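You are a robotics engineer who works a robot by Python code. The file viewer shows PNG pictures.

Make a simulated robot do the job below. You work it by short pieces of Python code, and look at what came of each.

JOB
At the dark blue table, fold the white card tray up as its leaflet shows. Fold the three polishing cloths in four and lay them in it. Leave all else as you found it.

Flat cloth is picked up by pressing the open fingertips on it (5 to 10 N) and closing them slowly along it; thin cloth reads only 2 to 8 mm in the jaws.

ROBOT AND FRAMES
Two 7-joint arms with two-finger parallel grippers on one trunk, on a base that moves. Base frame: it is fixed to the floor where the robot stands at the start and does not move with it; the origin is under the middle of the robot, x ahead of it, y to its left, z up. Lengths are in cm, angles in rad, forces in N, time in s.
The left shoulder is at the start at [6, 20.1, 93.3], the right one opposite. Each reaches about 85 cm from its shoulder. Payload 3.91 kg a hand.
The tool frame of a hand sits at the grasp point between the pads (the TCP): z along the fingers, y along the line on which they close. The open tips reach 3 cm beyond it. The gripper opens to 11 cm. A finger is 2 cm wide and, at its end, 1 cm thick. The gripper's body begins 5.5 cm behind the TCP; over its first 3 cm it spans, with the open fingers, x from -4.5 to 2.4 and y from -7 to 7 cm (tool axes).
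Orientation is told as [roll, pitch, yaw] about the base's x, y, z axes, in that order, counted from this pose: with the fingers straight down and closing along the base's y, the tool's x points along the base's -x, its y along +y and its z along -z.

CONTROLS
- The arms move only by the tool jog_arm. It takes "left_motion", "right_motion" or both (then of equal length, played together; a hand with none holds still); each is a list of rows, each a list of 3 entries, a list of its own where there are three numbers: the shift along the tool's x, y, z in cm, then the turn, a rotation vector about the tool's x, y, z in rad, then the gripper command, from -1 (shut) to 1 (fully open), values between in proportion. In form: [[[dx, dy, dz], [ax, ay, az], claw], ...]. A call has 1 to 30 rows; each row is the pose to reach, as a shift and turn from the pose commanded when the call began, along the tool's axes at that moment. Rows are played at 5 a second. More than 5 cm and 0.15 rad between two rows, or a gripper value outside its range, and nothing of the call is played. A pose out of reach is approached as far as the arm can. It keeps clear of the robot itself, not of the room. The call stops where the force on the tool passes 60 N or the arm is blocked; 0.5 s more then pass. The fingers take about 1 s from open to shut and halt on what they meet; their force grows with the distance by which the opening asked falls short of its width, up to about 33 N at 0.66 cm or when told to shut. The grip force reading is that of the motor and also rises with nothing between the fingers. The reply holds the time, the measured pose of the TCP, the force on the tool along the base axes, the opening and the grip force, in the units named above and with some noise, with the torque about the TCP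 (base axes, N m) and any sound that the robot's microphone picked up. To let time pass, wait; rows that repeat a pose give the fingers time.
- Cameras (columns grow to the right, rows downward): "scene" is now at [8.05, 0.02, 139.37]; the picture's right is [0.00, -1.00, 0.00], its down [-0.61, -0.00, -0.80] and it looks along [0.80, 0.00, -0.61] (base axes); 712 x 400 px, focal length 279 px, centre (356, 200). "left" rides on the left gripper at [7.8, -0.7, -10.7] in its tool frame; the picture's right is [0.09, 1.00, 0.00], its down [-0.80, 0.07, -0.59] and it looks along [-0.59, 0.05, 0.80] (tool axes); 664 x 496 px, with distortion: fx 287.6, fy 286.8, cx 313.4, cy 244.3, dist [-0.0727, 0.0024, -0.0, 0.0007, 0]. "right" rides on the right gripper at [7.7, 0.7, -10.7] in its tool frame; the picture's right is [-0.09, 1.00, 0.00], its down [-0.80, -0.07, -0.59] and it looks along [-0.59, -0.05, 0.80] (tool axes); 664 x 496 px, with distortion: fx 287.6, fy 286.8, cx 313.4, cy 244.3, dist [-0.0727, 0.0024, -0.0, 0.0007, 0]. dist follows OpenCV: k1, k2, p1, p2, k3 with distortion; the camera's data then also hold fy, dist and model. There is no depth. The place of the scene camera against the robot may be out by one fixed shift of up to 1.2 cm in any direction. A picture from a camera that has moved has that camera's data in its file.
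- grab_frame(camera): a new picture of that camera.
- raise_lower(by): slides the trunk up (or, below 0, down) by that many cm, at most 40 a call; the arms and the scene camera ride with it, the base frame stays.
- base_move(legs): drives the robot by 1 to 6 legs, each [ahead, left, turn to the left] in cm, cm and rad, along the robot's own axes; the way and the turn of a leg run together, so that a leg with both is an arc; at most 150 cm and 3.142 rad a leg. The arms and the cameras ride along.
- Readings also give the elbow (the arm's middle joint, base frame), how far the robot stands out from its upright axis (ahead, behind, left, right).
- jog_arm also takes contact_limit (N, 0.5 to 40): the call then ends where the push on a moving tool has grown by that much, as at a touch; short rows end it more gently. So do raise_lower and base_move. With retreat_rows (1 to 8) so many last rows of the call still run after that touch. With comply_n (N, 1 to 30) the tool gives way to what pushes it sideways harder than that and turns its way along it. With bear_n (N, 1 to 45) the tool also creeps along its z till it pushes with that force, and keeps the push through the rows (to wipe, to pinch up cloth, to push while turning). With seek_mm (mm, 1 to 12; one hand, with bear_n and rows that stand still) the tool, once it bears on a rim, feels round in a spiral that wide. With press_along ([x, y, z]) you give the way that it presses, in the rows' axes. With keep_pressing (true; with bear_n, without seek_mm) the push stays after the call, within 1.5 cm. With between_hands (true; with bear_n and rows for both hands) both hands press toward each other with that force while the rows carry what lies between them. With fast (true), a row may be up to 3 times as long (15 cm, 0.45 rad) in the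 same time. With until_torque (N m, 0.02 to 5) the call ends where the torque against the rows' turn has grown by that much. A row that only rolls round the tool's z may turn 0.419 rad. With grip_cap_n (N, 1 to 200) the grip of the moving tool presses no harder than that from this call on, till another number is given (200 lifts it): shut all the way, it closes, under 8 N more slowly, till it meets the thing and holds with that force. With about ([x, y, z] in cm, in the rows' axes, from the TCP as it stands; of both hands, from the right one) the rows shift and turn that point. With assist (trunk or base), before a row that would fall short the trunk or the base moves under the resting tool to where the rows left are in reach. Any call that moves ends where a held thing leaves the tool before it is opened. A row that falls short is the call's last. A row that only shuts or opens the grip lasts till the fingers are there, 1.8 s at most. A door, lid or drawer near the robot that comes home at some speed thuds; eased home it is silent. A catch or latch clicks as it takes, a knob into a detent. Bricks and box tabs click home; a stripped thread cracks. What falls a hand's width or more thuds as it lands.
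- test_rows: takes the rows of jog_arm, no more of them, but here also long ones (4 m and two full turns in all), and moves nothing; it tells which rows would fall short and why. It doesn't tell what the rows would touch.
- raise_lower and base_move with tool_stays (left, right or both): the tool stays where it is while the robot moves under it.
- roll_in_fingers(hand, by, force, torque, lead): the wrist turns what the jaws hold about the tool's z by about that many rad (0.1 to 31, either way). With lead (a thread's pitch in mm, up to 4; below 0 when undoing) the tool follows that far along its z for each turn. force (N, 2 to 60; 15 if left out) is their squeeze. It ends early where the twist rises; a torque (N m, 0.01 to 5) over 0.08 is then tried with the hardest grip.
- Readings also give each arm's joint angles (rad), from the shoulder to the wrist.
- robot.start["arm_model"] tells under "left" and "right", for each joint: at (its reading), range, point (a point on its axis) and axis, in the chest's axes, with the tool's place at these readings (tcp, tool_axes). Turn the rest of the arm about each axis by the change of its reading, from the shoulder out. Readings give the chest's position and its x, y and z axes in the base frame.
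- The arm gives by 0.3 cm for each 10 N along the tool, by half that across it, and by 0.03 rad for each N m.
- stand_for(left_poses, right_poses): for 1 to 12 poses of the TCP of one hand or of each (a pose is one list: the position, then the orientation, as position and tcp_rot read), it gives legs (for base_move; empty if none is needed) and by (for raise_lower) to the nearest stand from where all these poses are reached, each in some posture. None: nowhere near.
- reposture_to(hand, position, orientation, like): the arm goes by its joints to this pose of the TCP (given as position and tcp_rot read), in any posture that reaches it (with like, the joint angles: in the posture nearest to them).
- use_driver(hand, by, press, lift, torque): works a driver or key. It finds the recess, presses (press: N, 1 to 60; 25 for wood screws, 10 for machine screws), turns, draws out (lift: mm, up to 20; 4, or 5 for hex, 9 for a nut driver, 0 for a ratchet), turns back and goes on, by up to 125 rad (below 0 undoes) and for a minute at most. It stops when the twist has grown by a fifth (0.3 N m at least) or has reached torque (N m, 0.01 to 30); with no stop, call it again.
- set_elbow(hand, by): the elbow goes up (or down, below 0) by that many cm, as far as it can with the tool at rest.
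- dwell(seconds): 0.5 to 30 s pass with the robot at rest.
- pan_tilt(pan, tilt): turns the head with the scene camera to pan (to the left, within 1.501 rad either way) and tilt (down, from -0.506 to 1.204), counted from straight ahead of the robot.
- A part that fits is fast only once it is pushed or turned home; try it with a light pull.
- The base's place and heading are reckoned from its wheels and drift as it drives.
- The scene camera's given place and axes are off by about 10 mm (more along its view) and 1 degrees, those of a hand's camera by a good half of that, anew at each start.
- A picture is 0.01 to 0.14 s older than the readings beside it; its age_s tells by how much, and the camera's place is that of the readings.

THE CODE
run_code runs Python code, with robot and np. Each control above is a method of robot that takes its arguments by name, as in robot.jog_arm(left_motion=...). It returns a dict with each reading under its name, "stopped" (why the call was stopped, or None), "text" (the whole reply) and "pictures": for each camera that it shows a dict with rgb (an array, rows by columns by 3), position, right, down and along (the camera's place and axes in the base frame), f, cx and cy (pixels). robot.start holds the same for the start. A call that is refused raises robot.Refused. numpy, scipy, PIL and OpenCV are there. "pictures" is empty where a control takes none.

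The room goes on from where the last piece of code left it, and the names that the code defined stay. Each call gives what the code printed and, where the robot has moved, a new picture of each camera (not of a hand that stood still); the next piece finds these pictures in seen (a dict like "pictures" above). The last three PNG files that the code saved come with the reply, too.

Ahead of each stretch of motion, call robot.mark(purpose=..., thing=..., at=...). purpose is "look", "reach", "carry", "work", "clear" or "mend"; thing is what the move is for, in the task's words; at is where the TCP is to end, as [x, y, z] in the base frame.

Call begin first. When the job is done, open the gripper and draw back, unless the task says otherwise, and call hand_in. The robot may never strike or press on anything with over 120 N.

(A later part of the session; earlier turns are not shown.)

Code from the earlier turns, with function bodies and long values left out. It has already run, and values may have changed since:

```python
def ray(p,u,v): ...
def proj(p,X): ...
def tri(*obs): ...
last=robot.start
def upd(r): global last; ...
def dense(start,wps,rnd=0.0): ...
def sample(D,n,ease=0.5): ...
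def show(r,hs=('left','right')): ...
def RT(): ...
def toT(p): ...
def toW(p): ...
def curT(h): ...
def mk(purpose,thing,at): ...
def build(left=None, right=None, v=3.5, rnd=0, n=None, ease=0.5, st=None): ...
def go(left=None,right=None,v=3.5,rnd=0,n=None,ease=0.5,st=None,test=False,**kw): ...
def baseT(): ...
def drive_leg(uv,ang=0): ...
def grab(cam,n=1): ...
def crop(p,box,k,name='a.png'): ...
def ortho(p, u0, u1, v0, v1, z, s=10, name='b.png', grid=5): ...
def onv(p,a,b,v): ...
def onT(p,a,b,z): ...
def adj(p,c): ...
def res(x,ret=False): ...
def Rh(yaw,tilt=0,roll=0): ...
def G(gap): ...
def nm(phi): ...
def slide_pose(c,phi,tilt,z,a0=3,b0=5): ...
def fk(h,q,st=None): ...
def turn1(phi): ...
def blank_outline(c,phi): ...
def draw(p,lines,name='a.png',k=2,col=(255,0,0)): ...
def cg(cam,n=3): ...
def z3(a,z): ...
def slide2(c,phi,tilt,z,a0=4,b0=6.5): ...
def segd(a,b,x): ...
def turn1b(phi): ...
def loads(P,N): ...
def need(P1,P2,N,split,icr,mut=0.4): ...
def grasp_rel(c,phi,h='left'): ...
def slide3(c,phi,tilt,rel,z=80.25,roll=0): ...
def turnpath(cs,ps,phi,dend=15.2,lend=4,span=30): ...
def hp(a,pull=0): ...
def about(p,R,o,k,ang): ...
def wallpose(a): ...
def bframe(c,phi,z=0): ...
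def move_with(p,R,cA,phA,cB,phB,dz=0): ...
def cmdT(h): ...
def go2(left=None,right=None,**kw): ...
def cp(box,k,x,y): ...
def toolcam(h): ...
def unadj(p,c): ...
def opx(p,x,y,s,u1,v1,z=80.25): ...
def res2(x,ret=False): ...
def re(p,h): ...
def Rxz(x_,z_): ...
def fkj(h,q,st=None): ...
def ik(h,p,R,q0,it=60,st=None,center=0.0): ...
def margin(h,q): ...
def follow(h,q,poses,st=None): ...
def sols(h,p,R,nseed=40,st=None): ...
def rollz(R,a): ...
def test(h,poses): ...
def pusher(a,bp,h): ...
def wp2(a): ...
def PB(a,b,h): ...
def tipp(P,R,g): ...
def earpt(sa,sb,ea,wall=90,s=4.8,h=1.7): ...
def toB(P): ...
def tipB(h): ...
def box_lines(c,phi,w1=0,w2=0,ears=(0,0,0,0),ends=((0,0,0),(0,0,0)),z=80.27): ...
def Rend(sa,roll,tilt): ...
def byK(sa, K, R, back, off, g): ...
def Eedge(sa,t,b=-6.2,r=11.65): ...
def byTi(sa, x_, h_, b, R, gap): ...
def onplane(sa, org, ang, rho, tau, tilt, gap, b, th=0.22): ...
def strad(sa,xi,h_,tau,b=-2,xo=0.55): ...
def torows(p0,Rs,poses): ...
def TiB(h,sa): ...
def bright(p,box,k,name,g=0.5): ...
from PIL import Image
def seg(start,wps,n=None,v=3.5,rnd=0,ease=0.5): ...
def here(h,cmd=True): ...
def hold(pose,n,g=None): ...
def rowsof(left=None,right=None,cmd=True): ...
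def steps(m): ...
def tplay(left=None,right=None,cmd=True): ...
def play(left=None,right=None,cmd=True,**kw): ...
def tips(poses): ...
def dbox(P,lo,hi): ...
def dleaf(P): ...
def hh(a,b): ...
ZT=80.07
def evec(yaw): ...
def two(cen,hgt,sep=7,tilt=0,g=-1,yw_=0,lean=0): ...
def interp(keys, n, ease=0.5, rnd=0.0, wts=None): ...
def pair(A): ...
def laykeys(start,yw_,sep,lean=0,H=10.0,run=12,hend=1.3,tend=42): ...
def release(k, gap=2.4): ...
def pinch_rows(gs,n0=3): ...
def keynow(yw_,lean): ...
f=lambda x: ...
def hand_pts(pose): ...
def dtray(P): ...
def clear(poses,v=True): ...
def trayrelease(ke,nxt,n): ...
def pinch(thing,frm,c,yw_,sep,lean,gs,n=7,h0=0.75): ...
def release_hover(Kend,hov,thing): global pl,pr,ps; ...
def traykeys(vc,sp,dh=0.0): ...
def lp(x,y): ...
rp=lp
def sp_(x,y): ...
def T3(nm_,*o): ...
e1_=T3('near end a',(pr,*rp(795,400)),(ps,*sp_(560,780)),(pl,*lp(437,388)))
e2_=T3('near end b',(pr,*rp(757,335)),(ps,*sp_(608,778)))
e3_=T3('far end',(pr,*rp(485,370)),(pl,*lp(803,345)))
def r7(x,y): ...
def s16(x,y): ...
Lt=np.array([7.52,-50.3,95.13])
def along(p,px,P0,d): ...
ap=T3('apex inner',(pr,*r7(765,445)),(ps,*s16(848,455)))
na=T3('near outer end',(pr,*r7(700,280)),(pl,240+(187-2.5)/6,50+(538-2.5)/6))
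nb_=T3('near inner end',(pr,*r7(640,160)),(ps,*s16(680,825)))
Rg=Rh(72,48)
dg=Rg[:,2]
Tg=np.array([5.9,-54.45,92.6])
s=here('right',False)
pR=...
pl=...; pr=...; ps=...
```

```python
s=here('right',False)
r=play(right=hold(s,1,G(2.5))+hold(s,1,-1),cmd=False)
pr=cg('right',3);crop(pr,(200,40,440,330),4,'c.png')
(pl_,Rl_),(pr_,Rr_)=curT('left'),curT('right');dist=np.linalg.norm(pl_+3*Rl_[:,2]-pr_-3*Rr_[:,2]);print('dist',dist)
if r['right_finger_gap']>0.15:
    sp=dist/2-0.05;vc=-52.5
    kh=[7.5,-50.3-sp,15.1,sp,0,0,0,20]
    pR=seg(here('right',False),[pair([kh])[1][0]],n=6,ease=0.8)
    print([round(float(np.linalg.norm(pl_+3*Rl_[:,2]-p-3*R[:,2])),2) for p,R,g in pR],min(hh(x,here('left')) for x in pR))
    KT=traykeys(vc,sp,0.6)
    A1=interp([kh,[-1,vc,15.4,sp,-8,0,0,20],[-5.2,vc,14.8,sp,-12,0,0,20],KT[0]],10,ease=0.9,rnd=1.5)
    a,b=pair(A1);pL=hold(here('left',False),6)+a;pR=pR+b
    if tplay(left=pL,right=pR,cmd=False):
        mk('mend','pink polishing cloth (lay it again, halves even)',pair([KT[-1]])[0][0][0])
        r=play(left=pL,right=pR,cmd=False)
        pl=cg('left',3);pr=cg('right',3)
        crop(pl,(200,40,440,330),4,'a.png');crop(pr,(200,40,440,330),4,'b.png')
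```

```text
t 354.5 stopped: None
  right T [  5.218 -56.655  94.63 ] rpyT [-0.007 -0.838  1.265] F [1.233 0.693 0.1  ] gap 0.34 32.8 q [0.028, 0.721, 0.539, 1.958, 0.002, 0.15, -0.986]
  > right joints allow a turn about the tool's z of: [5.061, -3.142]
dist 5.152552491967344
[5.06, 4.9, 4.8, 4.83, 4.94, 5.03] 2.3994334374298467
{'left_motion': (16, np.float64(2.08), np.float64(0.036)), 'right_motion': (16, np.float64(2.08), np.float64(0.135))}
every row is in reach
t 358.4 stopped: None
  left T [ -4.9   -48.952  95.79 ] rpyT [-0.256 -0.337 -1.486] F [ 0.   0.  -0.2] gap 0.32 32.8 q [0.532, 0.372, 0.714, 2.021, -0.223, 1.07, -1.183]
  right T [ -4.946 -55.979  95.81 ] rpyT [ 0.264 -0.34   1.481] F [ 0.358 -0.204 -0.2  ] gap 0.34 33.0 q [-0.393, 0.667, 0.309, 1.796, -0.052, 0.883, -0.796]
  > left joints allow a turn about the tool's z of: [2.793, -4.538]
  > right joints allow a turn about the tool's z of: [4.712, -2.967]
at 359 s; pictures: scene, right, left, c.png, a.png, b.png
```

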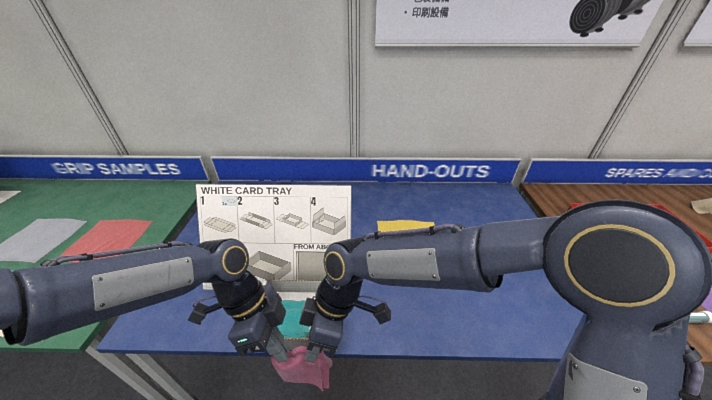

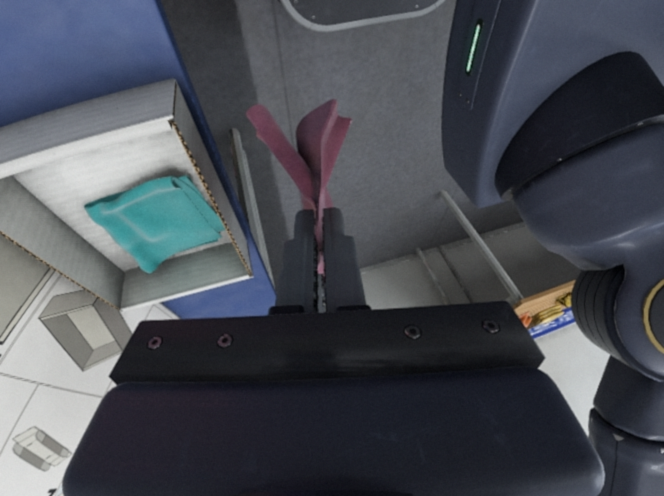

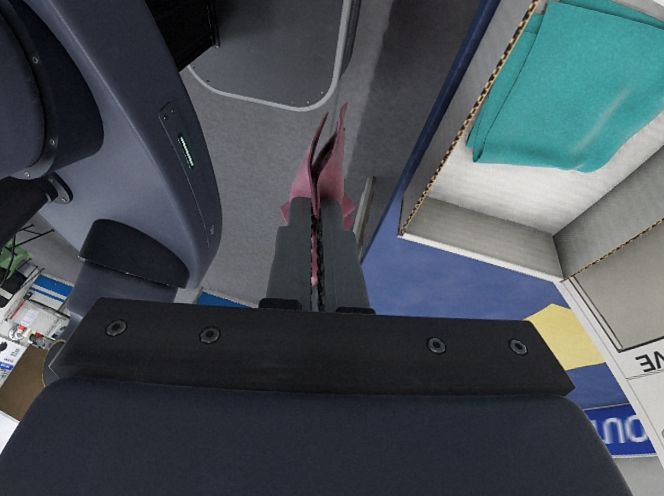

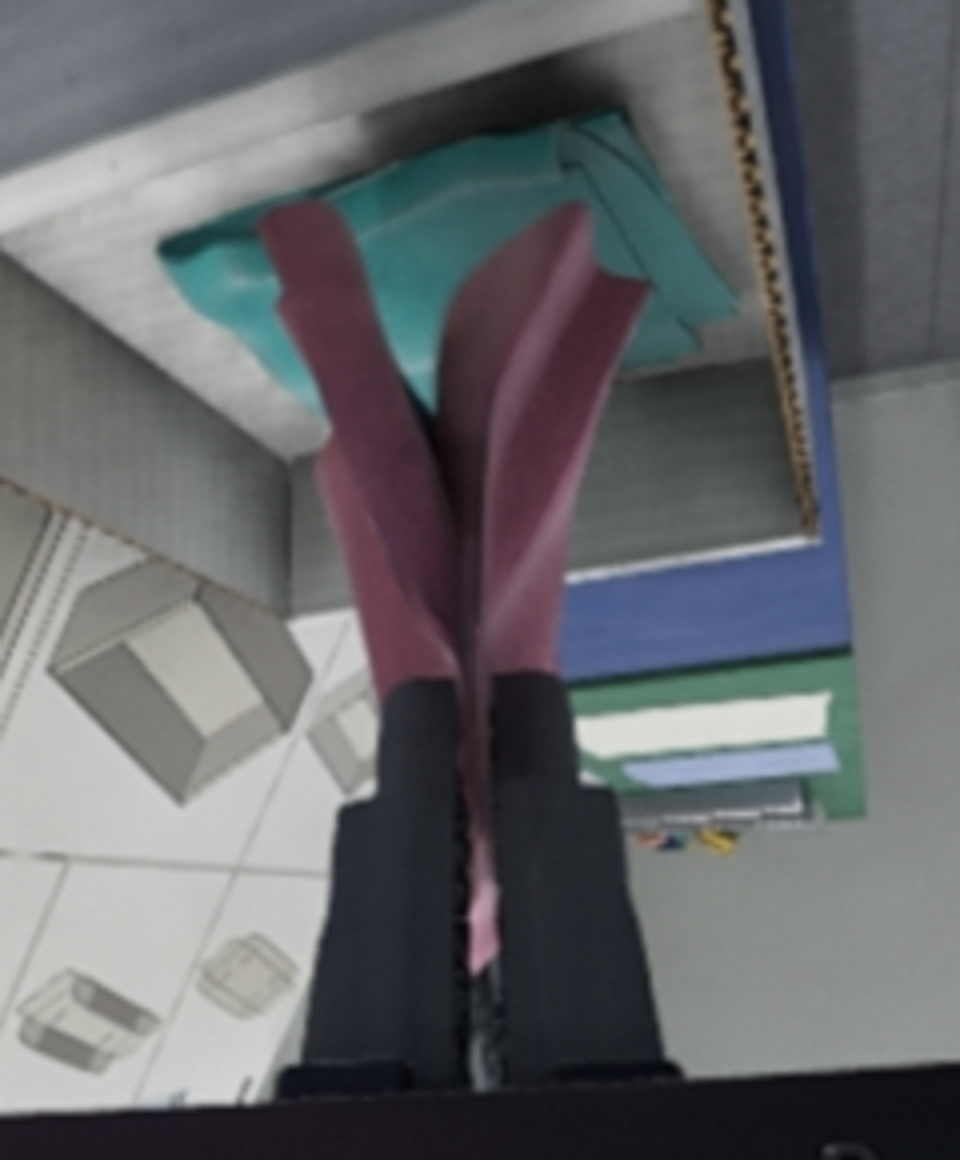

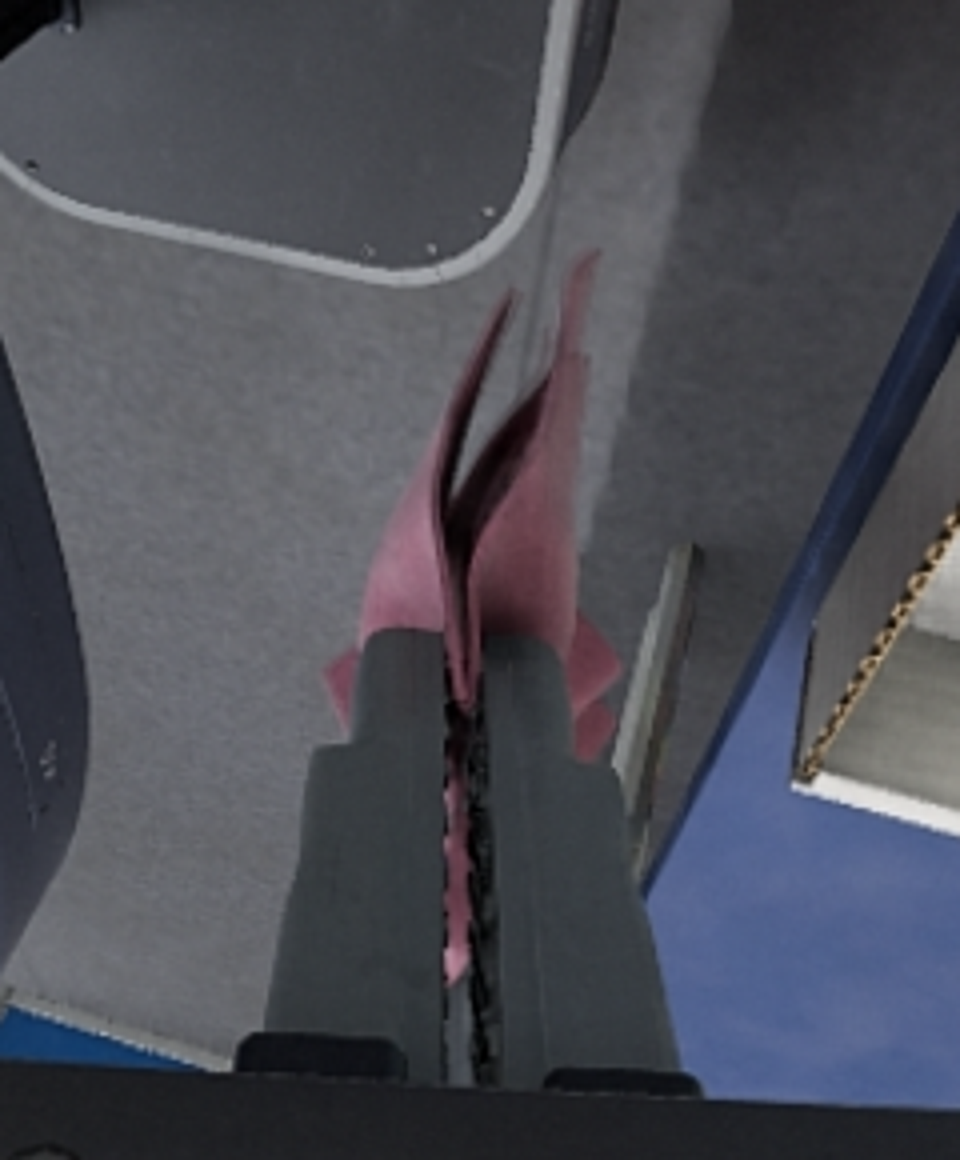

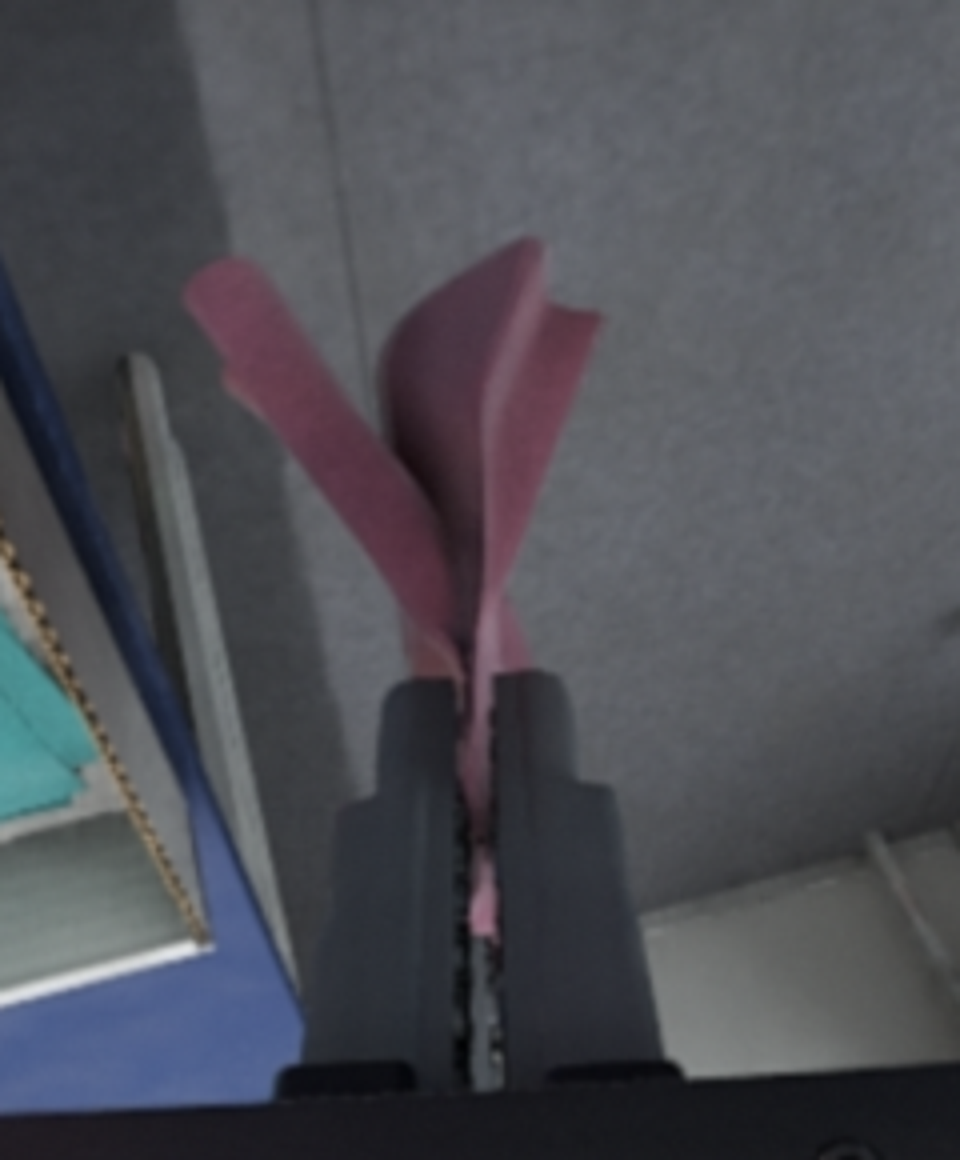

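```python
def c4(x,y): return (200+(x-1.5)/4,40+(y-1.5)/4)
p,R=curT('right');Rt_=p+3*R[:,2];p,R=curT('left');Lt=p+3*R[:,2];print(Lt,Rt_)
for nm_,a,b in(('lead outer',(622,668),(225,378)),('lead inner',(612,735),(186,295)),('trail outer',(325,675),(605,318))):
    X=T3(nm_,(pl,*c4(*a)),(pr,*c4(*b)));print('   ',np.linalg.norm(X-Rt_),np.linalg.norm(X-Lt))
ps=cg('scene',5);crop(ps,(250,320,350,400),11,'c.png')
for nm_,a in(('open lead',(598,252)),('open trail',(515,290))):
    print(nm_,along(pl,c4(*a),Lt,8.6)[0])
```

```text
[ -5.576 -49.972  93.051] [ -5.64  -54.947  93.08 ]
lead outer [ -3.427 -56.585  85.733] [0.07, 0.07]
    7.845224701567195 10.094478001200791
lead inner [ -3.211 -58.385  86.09 ] [0.06, 0.06]
    8.15861806266534 11.171747232984284
trail outer [ -9.439 -57.232  87.509] [0.05, 0.05]
    7.119434421338523 9.916584261472895
open lead [ -5.647 -48.38   84.6  ]
open trail [ -6.924 -49.39   84.577]
at 360 s; pictures: c.png
```

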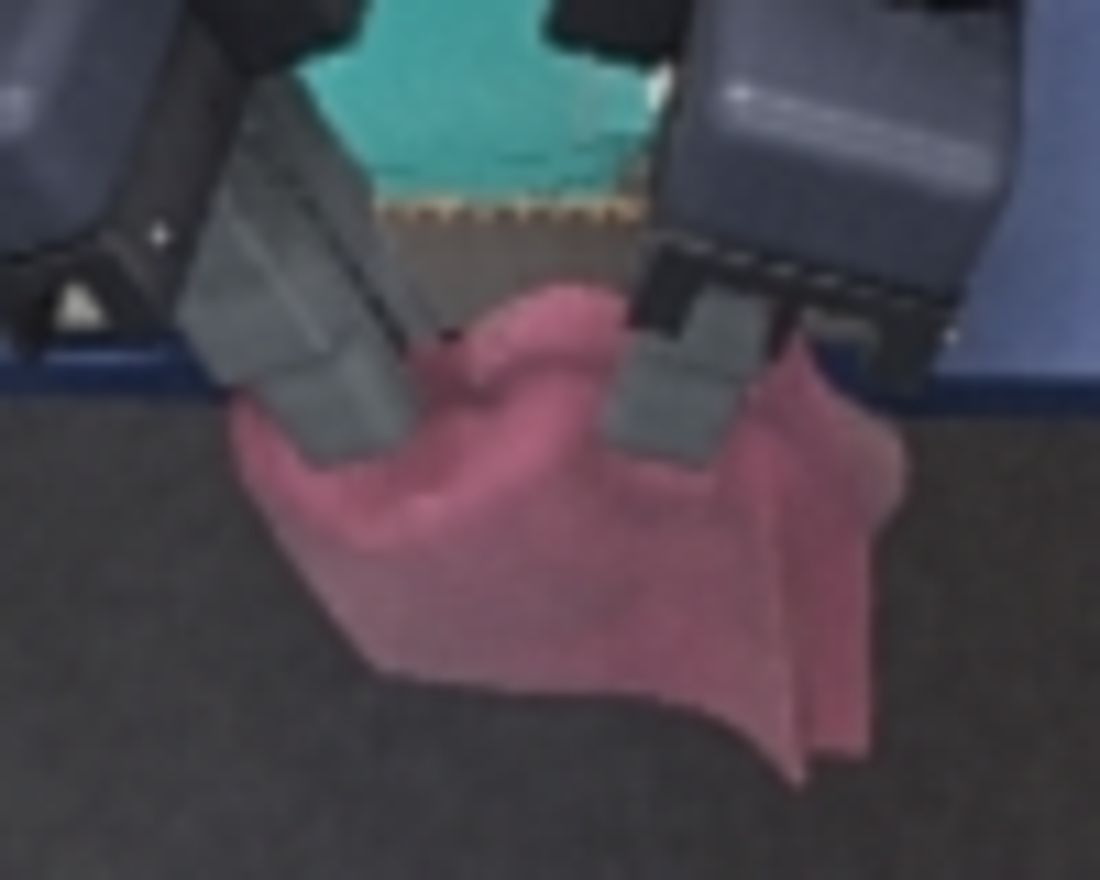

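```python
k0=list(KT[0]);KT=traykeys(-51.7,sp,0.6);KT[0]=k0;KT[1][1]=-51.9
for i,k in enumerate(KT): k[6]=-8*min(1,i/4)
KT[-1][0]-=0.6;KT[-2][0]-=0.4
A2=interp(KT,24,ease=0.5,rnd=0.8)
pL,pR=pair(A2);o1=clear(pL);o2=clear(pR)
if min(o1[:,2:].min(),o2[:,2:].min())>0.65 and tplay(left=pL,right=pR,cmd=False):
    r=play(left=pL,right=pR,cmd=False)
    pl=cg('left',4);pr=cg('right',4);ps=cg('scene',5)
    crop(pl,(60,20,520,330),3,'a.png');crop(pr,(140,20,600,330),3,'b.png');crop(ps,(230,250,360,380),8,'c.png')
```

```text
body-table 7.9  fingers-table 1.7  leaflet 0.8  tray 2.3 [17 23 23 23]
body-table 7.9  fingers-table 1.7  leaflet 2.7  tray 1.2 [17 23 23 23]
{'left_motion': (24, np.float64(1.23), np.float64(0.031)), 'right_motion': (24, np.float64(1.17), np.float64(0.031))}
every row is in reach
t 364.8 stopped: None
  left T [ 12.985 -48.165  85.03 ] rpyT [-0.192 -0.339 -1.641] F [ 0.99  -0.173 -0.1  ] gap 0.32 33.0 q [0.368, 0.969, 0.569, 1.374, -0.524, 1.175, -1.328]
  right T [ 12.034 -55.344  85.08 ] rpyT [ 0.19  -0.344  1.368] F [ 0.15   0.166 -0.2  ] gap 0.34 33.2 q [-0.297, 1.096, 0.187, 1.286, -0.129, 0.873, -0.904]
  > left joints allow a turn about the tool's z of: [1.92, -5.236]
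  > right joints allow a turn about the tool's z of: [4.538, -2.618]
at 365 s; pictures: scene, right, left, a.png, b.png, c.png
```

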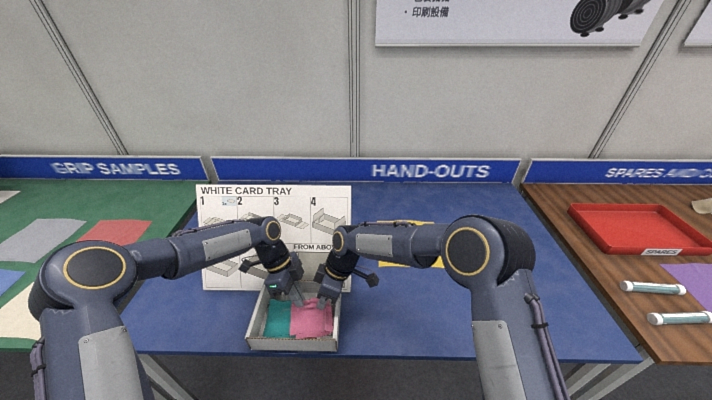

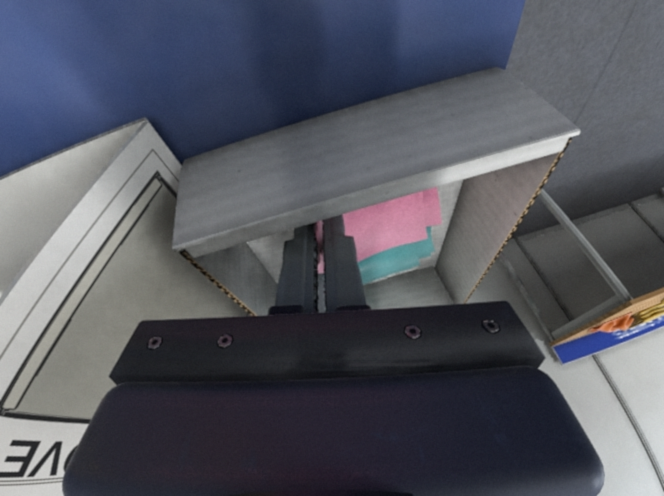

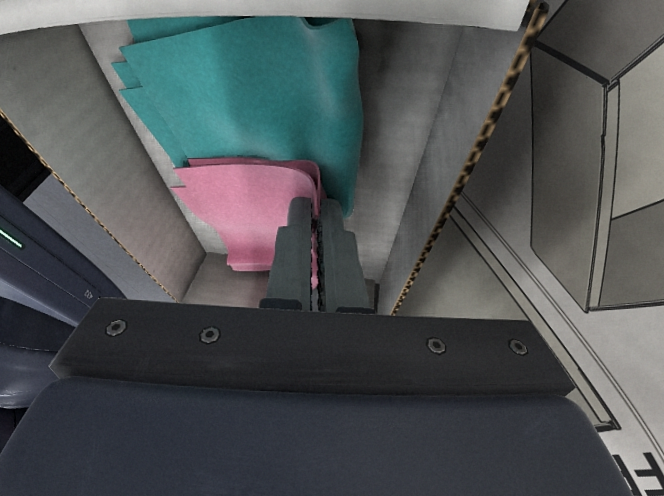

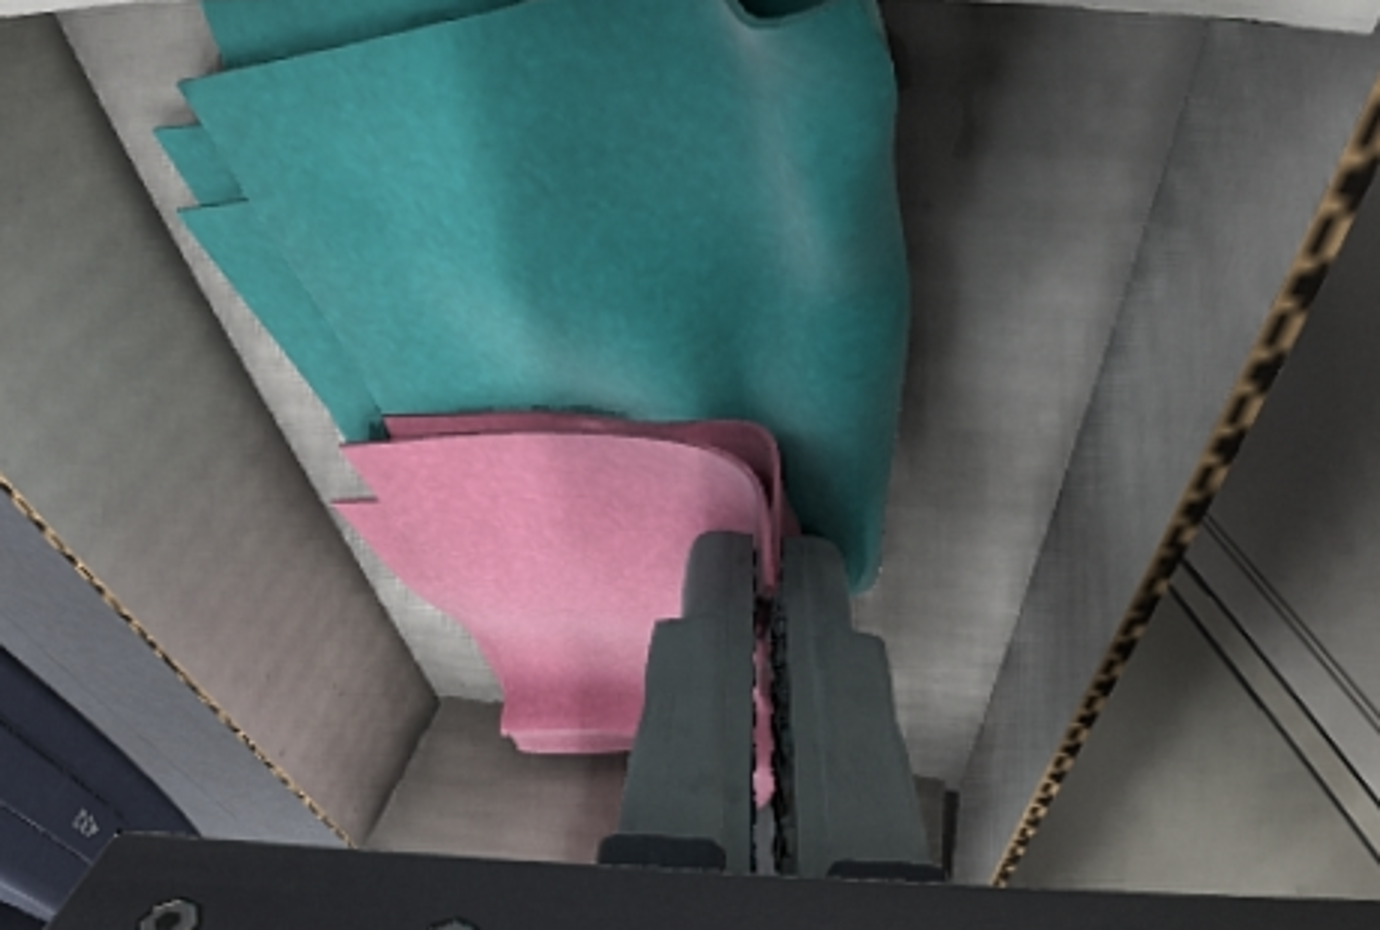

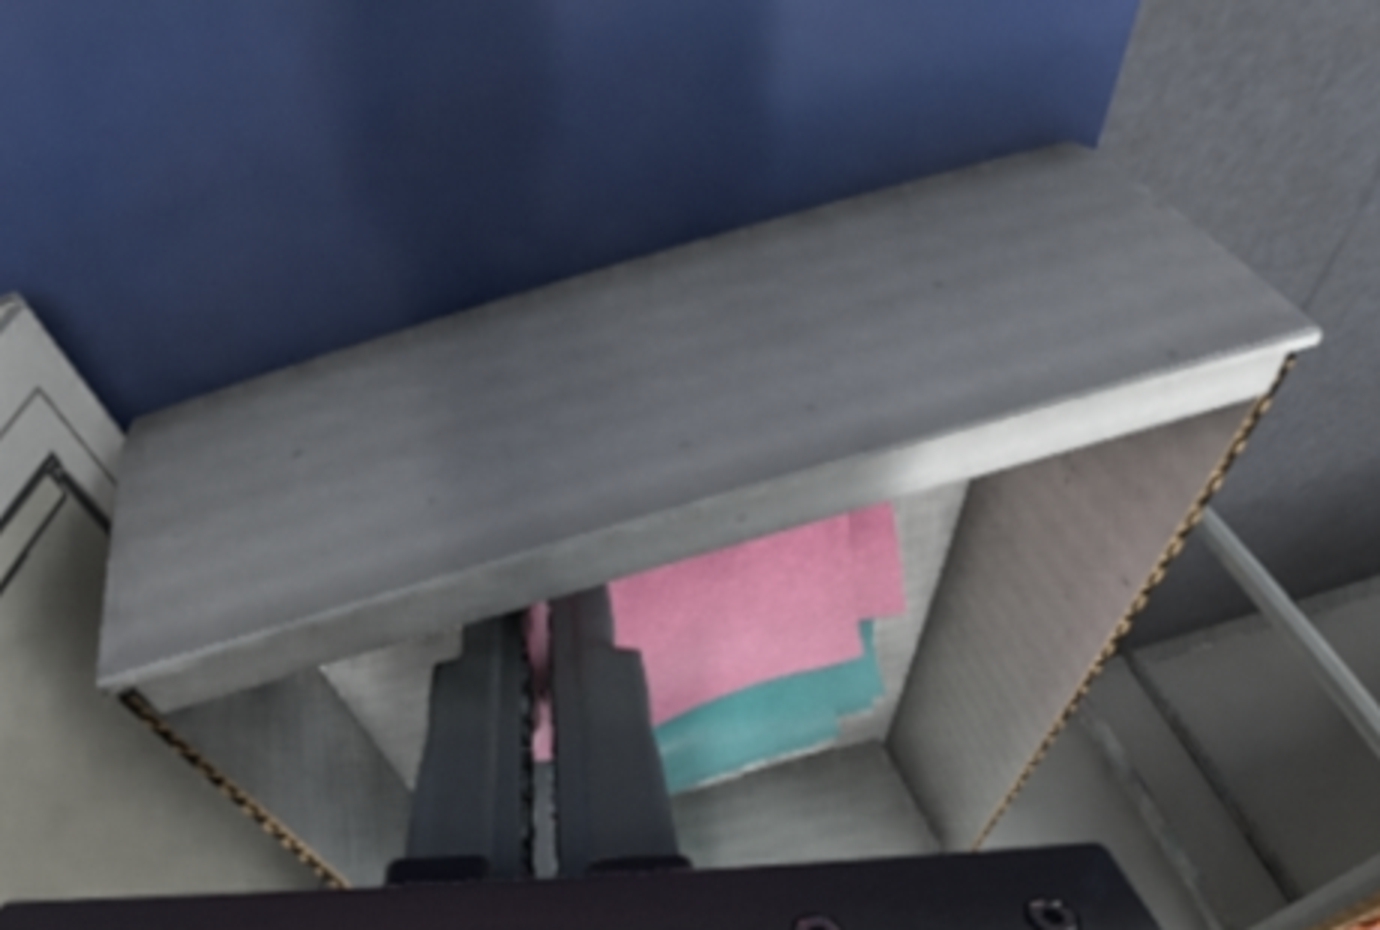

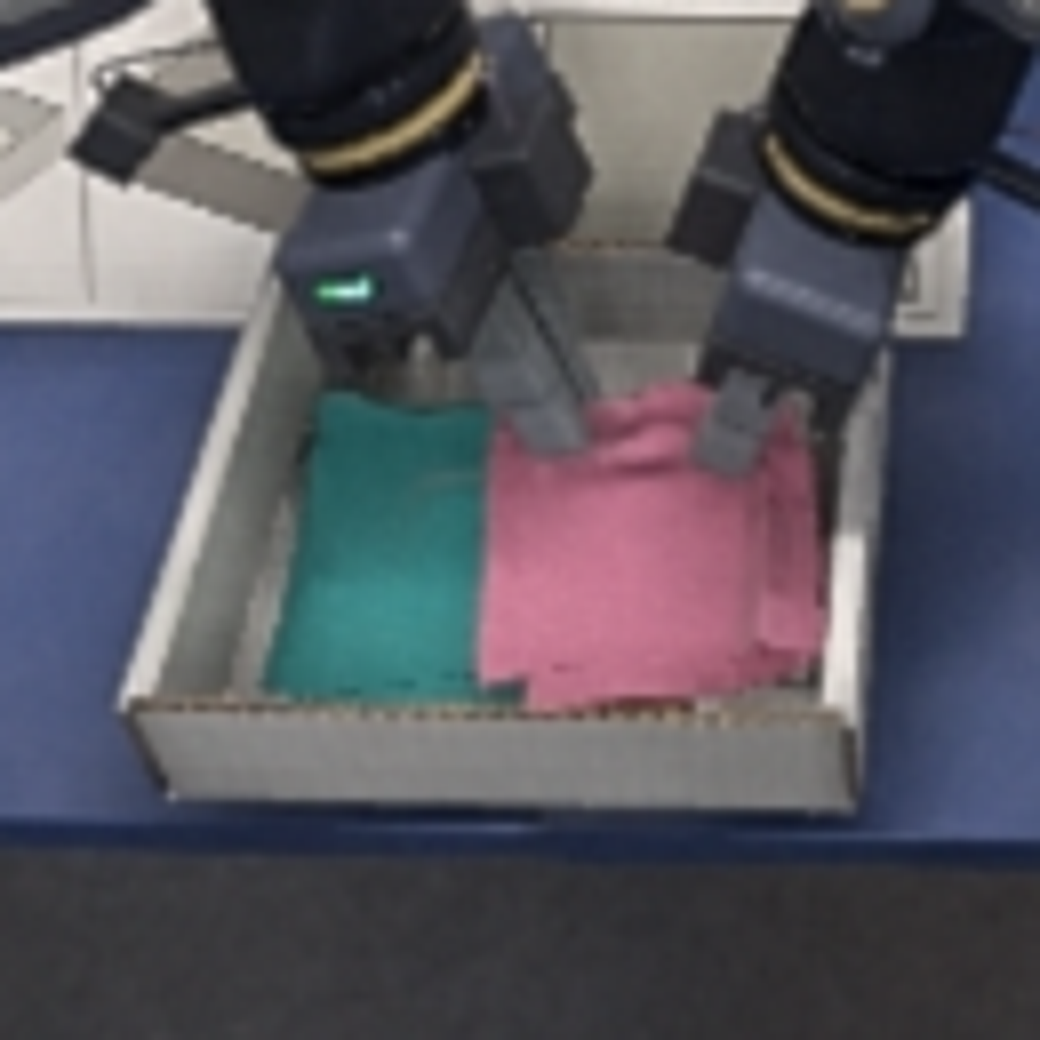

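```python
ke=np.array(KT[-1],float)
k1=ke.copy();k1[5]=2.6;k1[0]+=0.0
k2=k1.copy();k2[0]+=1.3;k2[2]+=2.8;k2[4]=-8
k3=k2.copy();k3[0]-=1.5;k3[2]=10.5;k3[4]=-2;k3[5]=3.2;k3[6]=-4;k3[3]=3.2
A=np.vstack([[k1,k1],interp([k1,k2,k3],9,ease=0.7,rnd=1.0)])
pL,pR=pair(A);o1=clear(pL);o2=clear(pR);print('hand-hand',min(hh(a,b) for a,b in zip(pL,pR)))
if min(o1[:,2:].min(),o2[:,2:].min())>0.5 and tplay(left=pL,right=pR,cmd=False):
    mk('clear','pink polishing cloth',pL[-1][0])
    r=play(left=pL,right=pR,cmd=False)
    pl=cg('left',5);pr=cg('right',5);ps=cg('scene',5)
    Image.fromarray(np.hstack([ortho(p,0,19,-60,-37,ZT+1.0,s=38,name=None,grid=2) for p in(pl,pr)])).save('a.png')
    crop(ps,(230,250,360,380),8,'c.png')
```

```text
body-table 8.1  fingers-table 1.5  leaflet 0.8  tray 0.8 [0 0 0 4]
body-table 8.1  fingers-table 1.5  leaflet 2.7  tray 1.0 [0 0 0 0]
hand-hand 2.409661341430528
{'left_motion': (11, np.float64(1.38), np.float64(0.029)), 'right_motion': (11, np.float64(1.35), np.float64(0.029))}
every row is in reach
t 367.6 stopped: None
  left T [ 12.16  -47.477  93.38 ] rpyT [-0.031 -0.347 -1.631] F [ 0.015 -0.316  0.   ] gap 3.02 0.1 q [0.414, 0.726, 0.641, 1.518, -0.461, 1.103, -1.288]
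  right T [ 11.56  -55.886  93.43 ] rpyT [ 0.037 -0.344  1.484] F [0.439 0.085 0.   ] gap 3.04 0.1 q [-0.367, 0.897, 0.185, 1.368, -0.185, 0.901, -0.894]
  > left joints allow a turn about the tool's z of: [2.094, -5.236]
  > right joints allow a turn about the tool's z of: [4.538, -2.618]
at 368 s; pictures: scene, right, left, a.png, c.png
```

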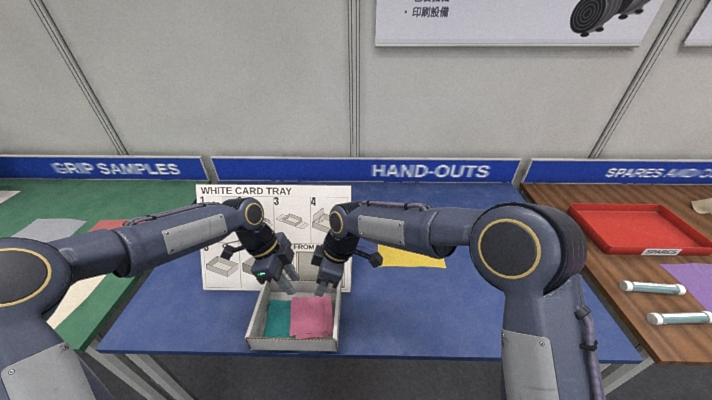

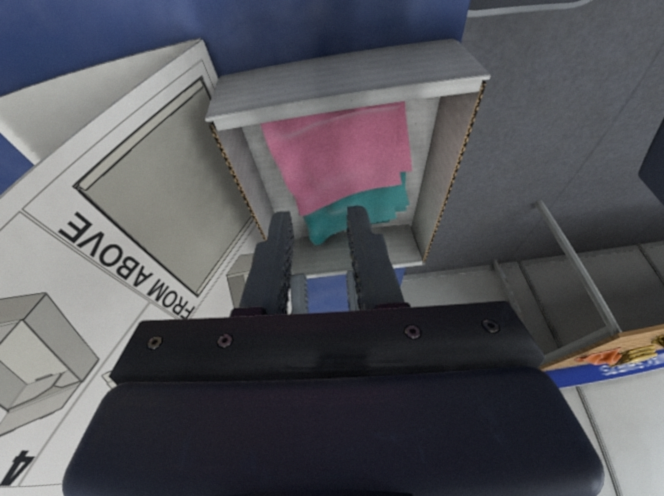

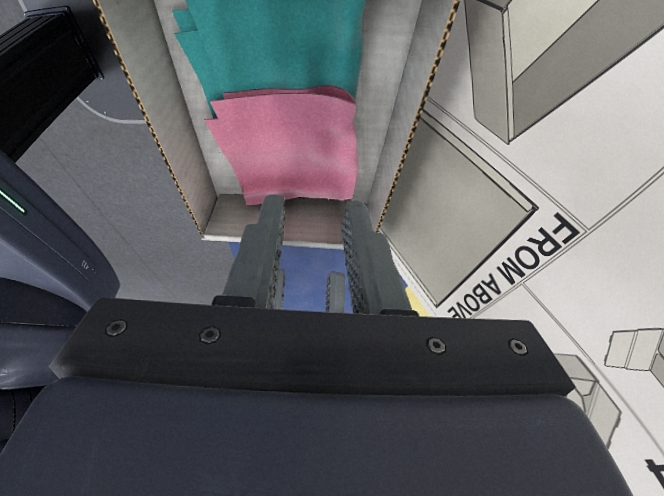

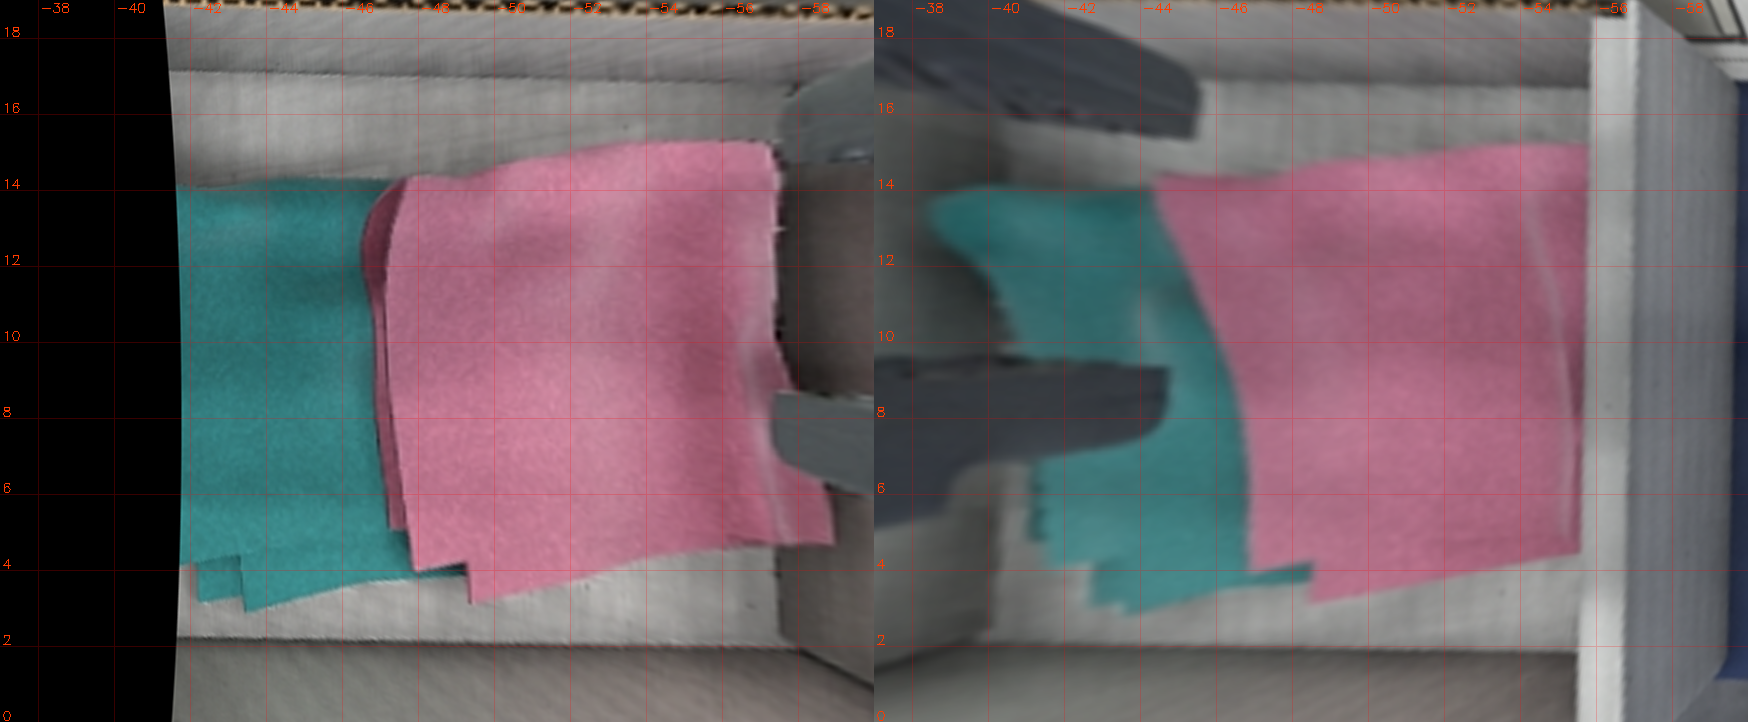

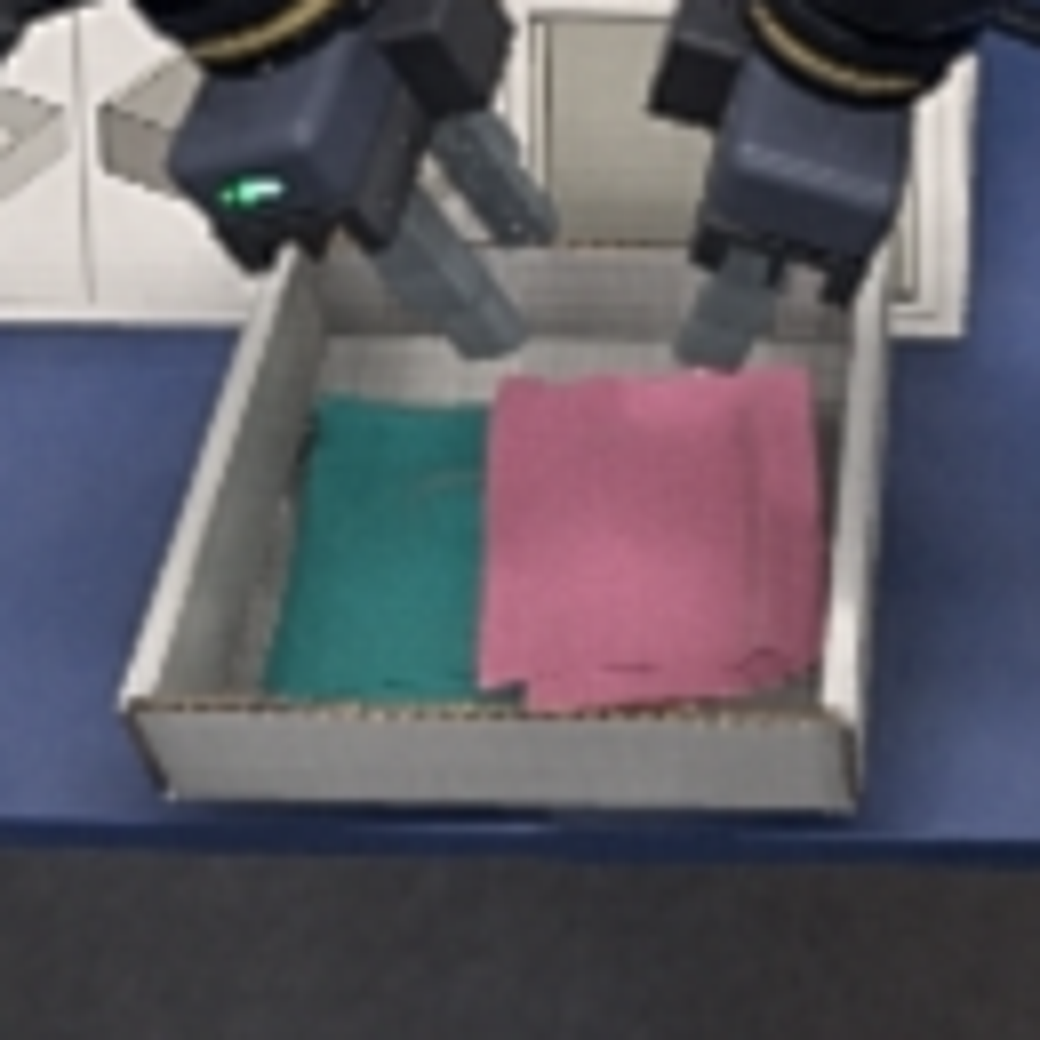

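```python
kY=[14.0,-73.4,11.0,6.8,0,4.2,0,0]
A=interp([k3,kY],11,ease=0.7)
pL,pR=pair(A);clear(pL);clear(pR);print('hand-hand',min(hh(a,b) for a,b in zip(pL,pR)))
b0,a0=baseT();dd=np.r_[np.array([-25.0,-72.0])-b0,0]
clear([(pL[-1][0]+dd*t,pL[-1][1],pL[-1][2]) for t in np.linspace(0,1,12)])
if tplay(left=pL,right=pR,cmd=False):
    mk('reach','yellow polishing cloth',pL[-1][0]+dd)
    r=play(left=pL,right=pR,cmd=False)
    if r['stopped'] is None:
        r=upd(robot.base_move(legs=[drive_leg([-25,-72],0)]));show(r);print(baseT())
        pl=cg('left',5);pr=cg('right',5);ps=cg('scene',5)
        Image.fromarray(np.hstack([ortho(p,15,52,-97,-58,ZT+0.1,s=22,name=None) for p in(pl,pr)])).save('a.png')
```

```text
body-table 17.5  fingers-table 10.1  leaflet 6.0  tray 5.1 [0 0 7 5]
body-table 17.5  fingers-table 10.1  leaflet 7.4  tray 4.7 [0 0 3 1]
hand-hand 3.7801621899748143
body-table 19.5  fingers-table 11.0  leaflet 3.0  tray 8.5 [ 0  0 10  0]
{'left_motion': (11, np.float64(2.44), np.float64(0.045)), 'right_motion': (11, np.float64(3.1), np.float64(0.046))}
every row is in reach
t 370.8 stopped: None
  left T [ 13.969 -66.717  94.13 ] rpyT [ 0.    -0.004 -1.568] F [ 0.439  0.085 -0.2  ] gap 4.22 0.1 q [-0.25, 0.983, 0.452, 1.216, -0.7, 1.285, -0.714]
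  right T [ 14.007 -80.155  94.   ] rpyT [-0.007 -0.007  1.572] F [ 0.428 -0.327  0.   ] gap 4.14 0.1 q [-0.155, 0.684, 0.007, 1.464, -0.394, 1.075, -1.211]
  > left joints allow a turn about the tool's z of: [2.443, -4.538]
  > right joints allow a turn about the tool's z of: [5.236, -2.094]
t 372.6 stopped: None
  left T [ 28.146 -74.757  94.11 ] rpyT [-0.002 -0.004 -1.565] F [ 0.331 -0.3   -0.7  ] gap 4.22 0.3 q [-0.25, 0.983, 0.452, 1.216, -0.7, 1.285, -0.714]
  right T [ 28.226 -88.196  93.96 ] rpyT [-0.005 -0.007  1.575] F [ 0.015 -0.316 -0.7  ] gap 4.14 0.1 q [-0.155, 0.684, 0.007, 1.464, -0.394, 1.075, -1.211]
(array([-25.214, -72.289]), 0.0020000000000000018)
at 373 s; pictures: scene, right, left, a.png
```

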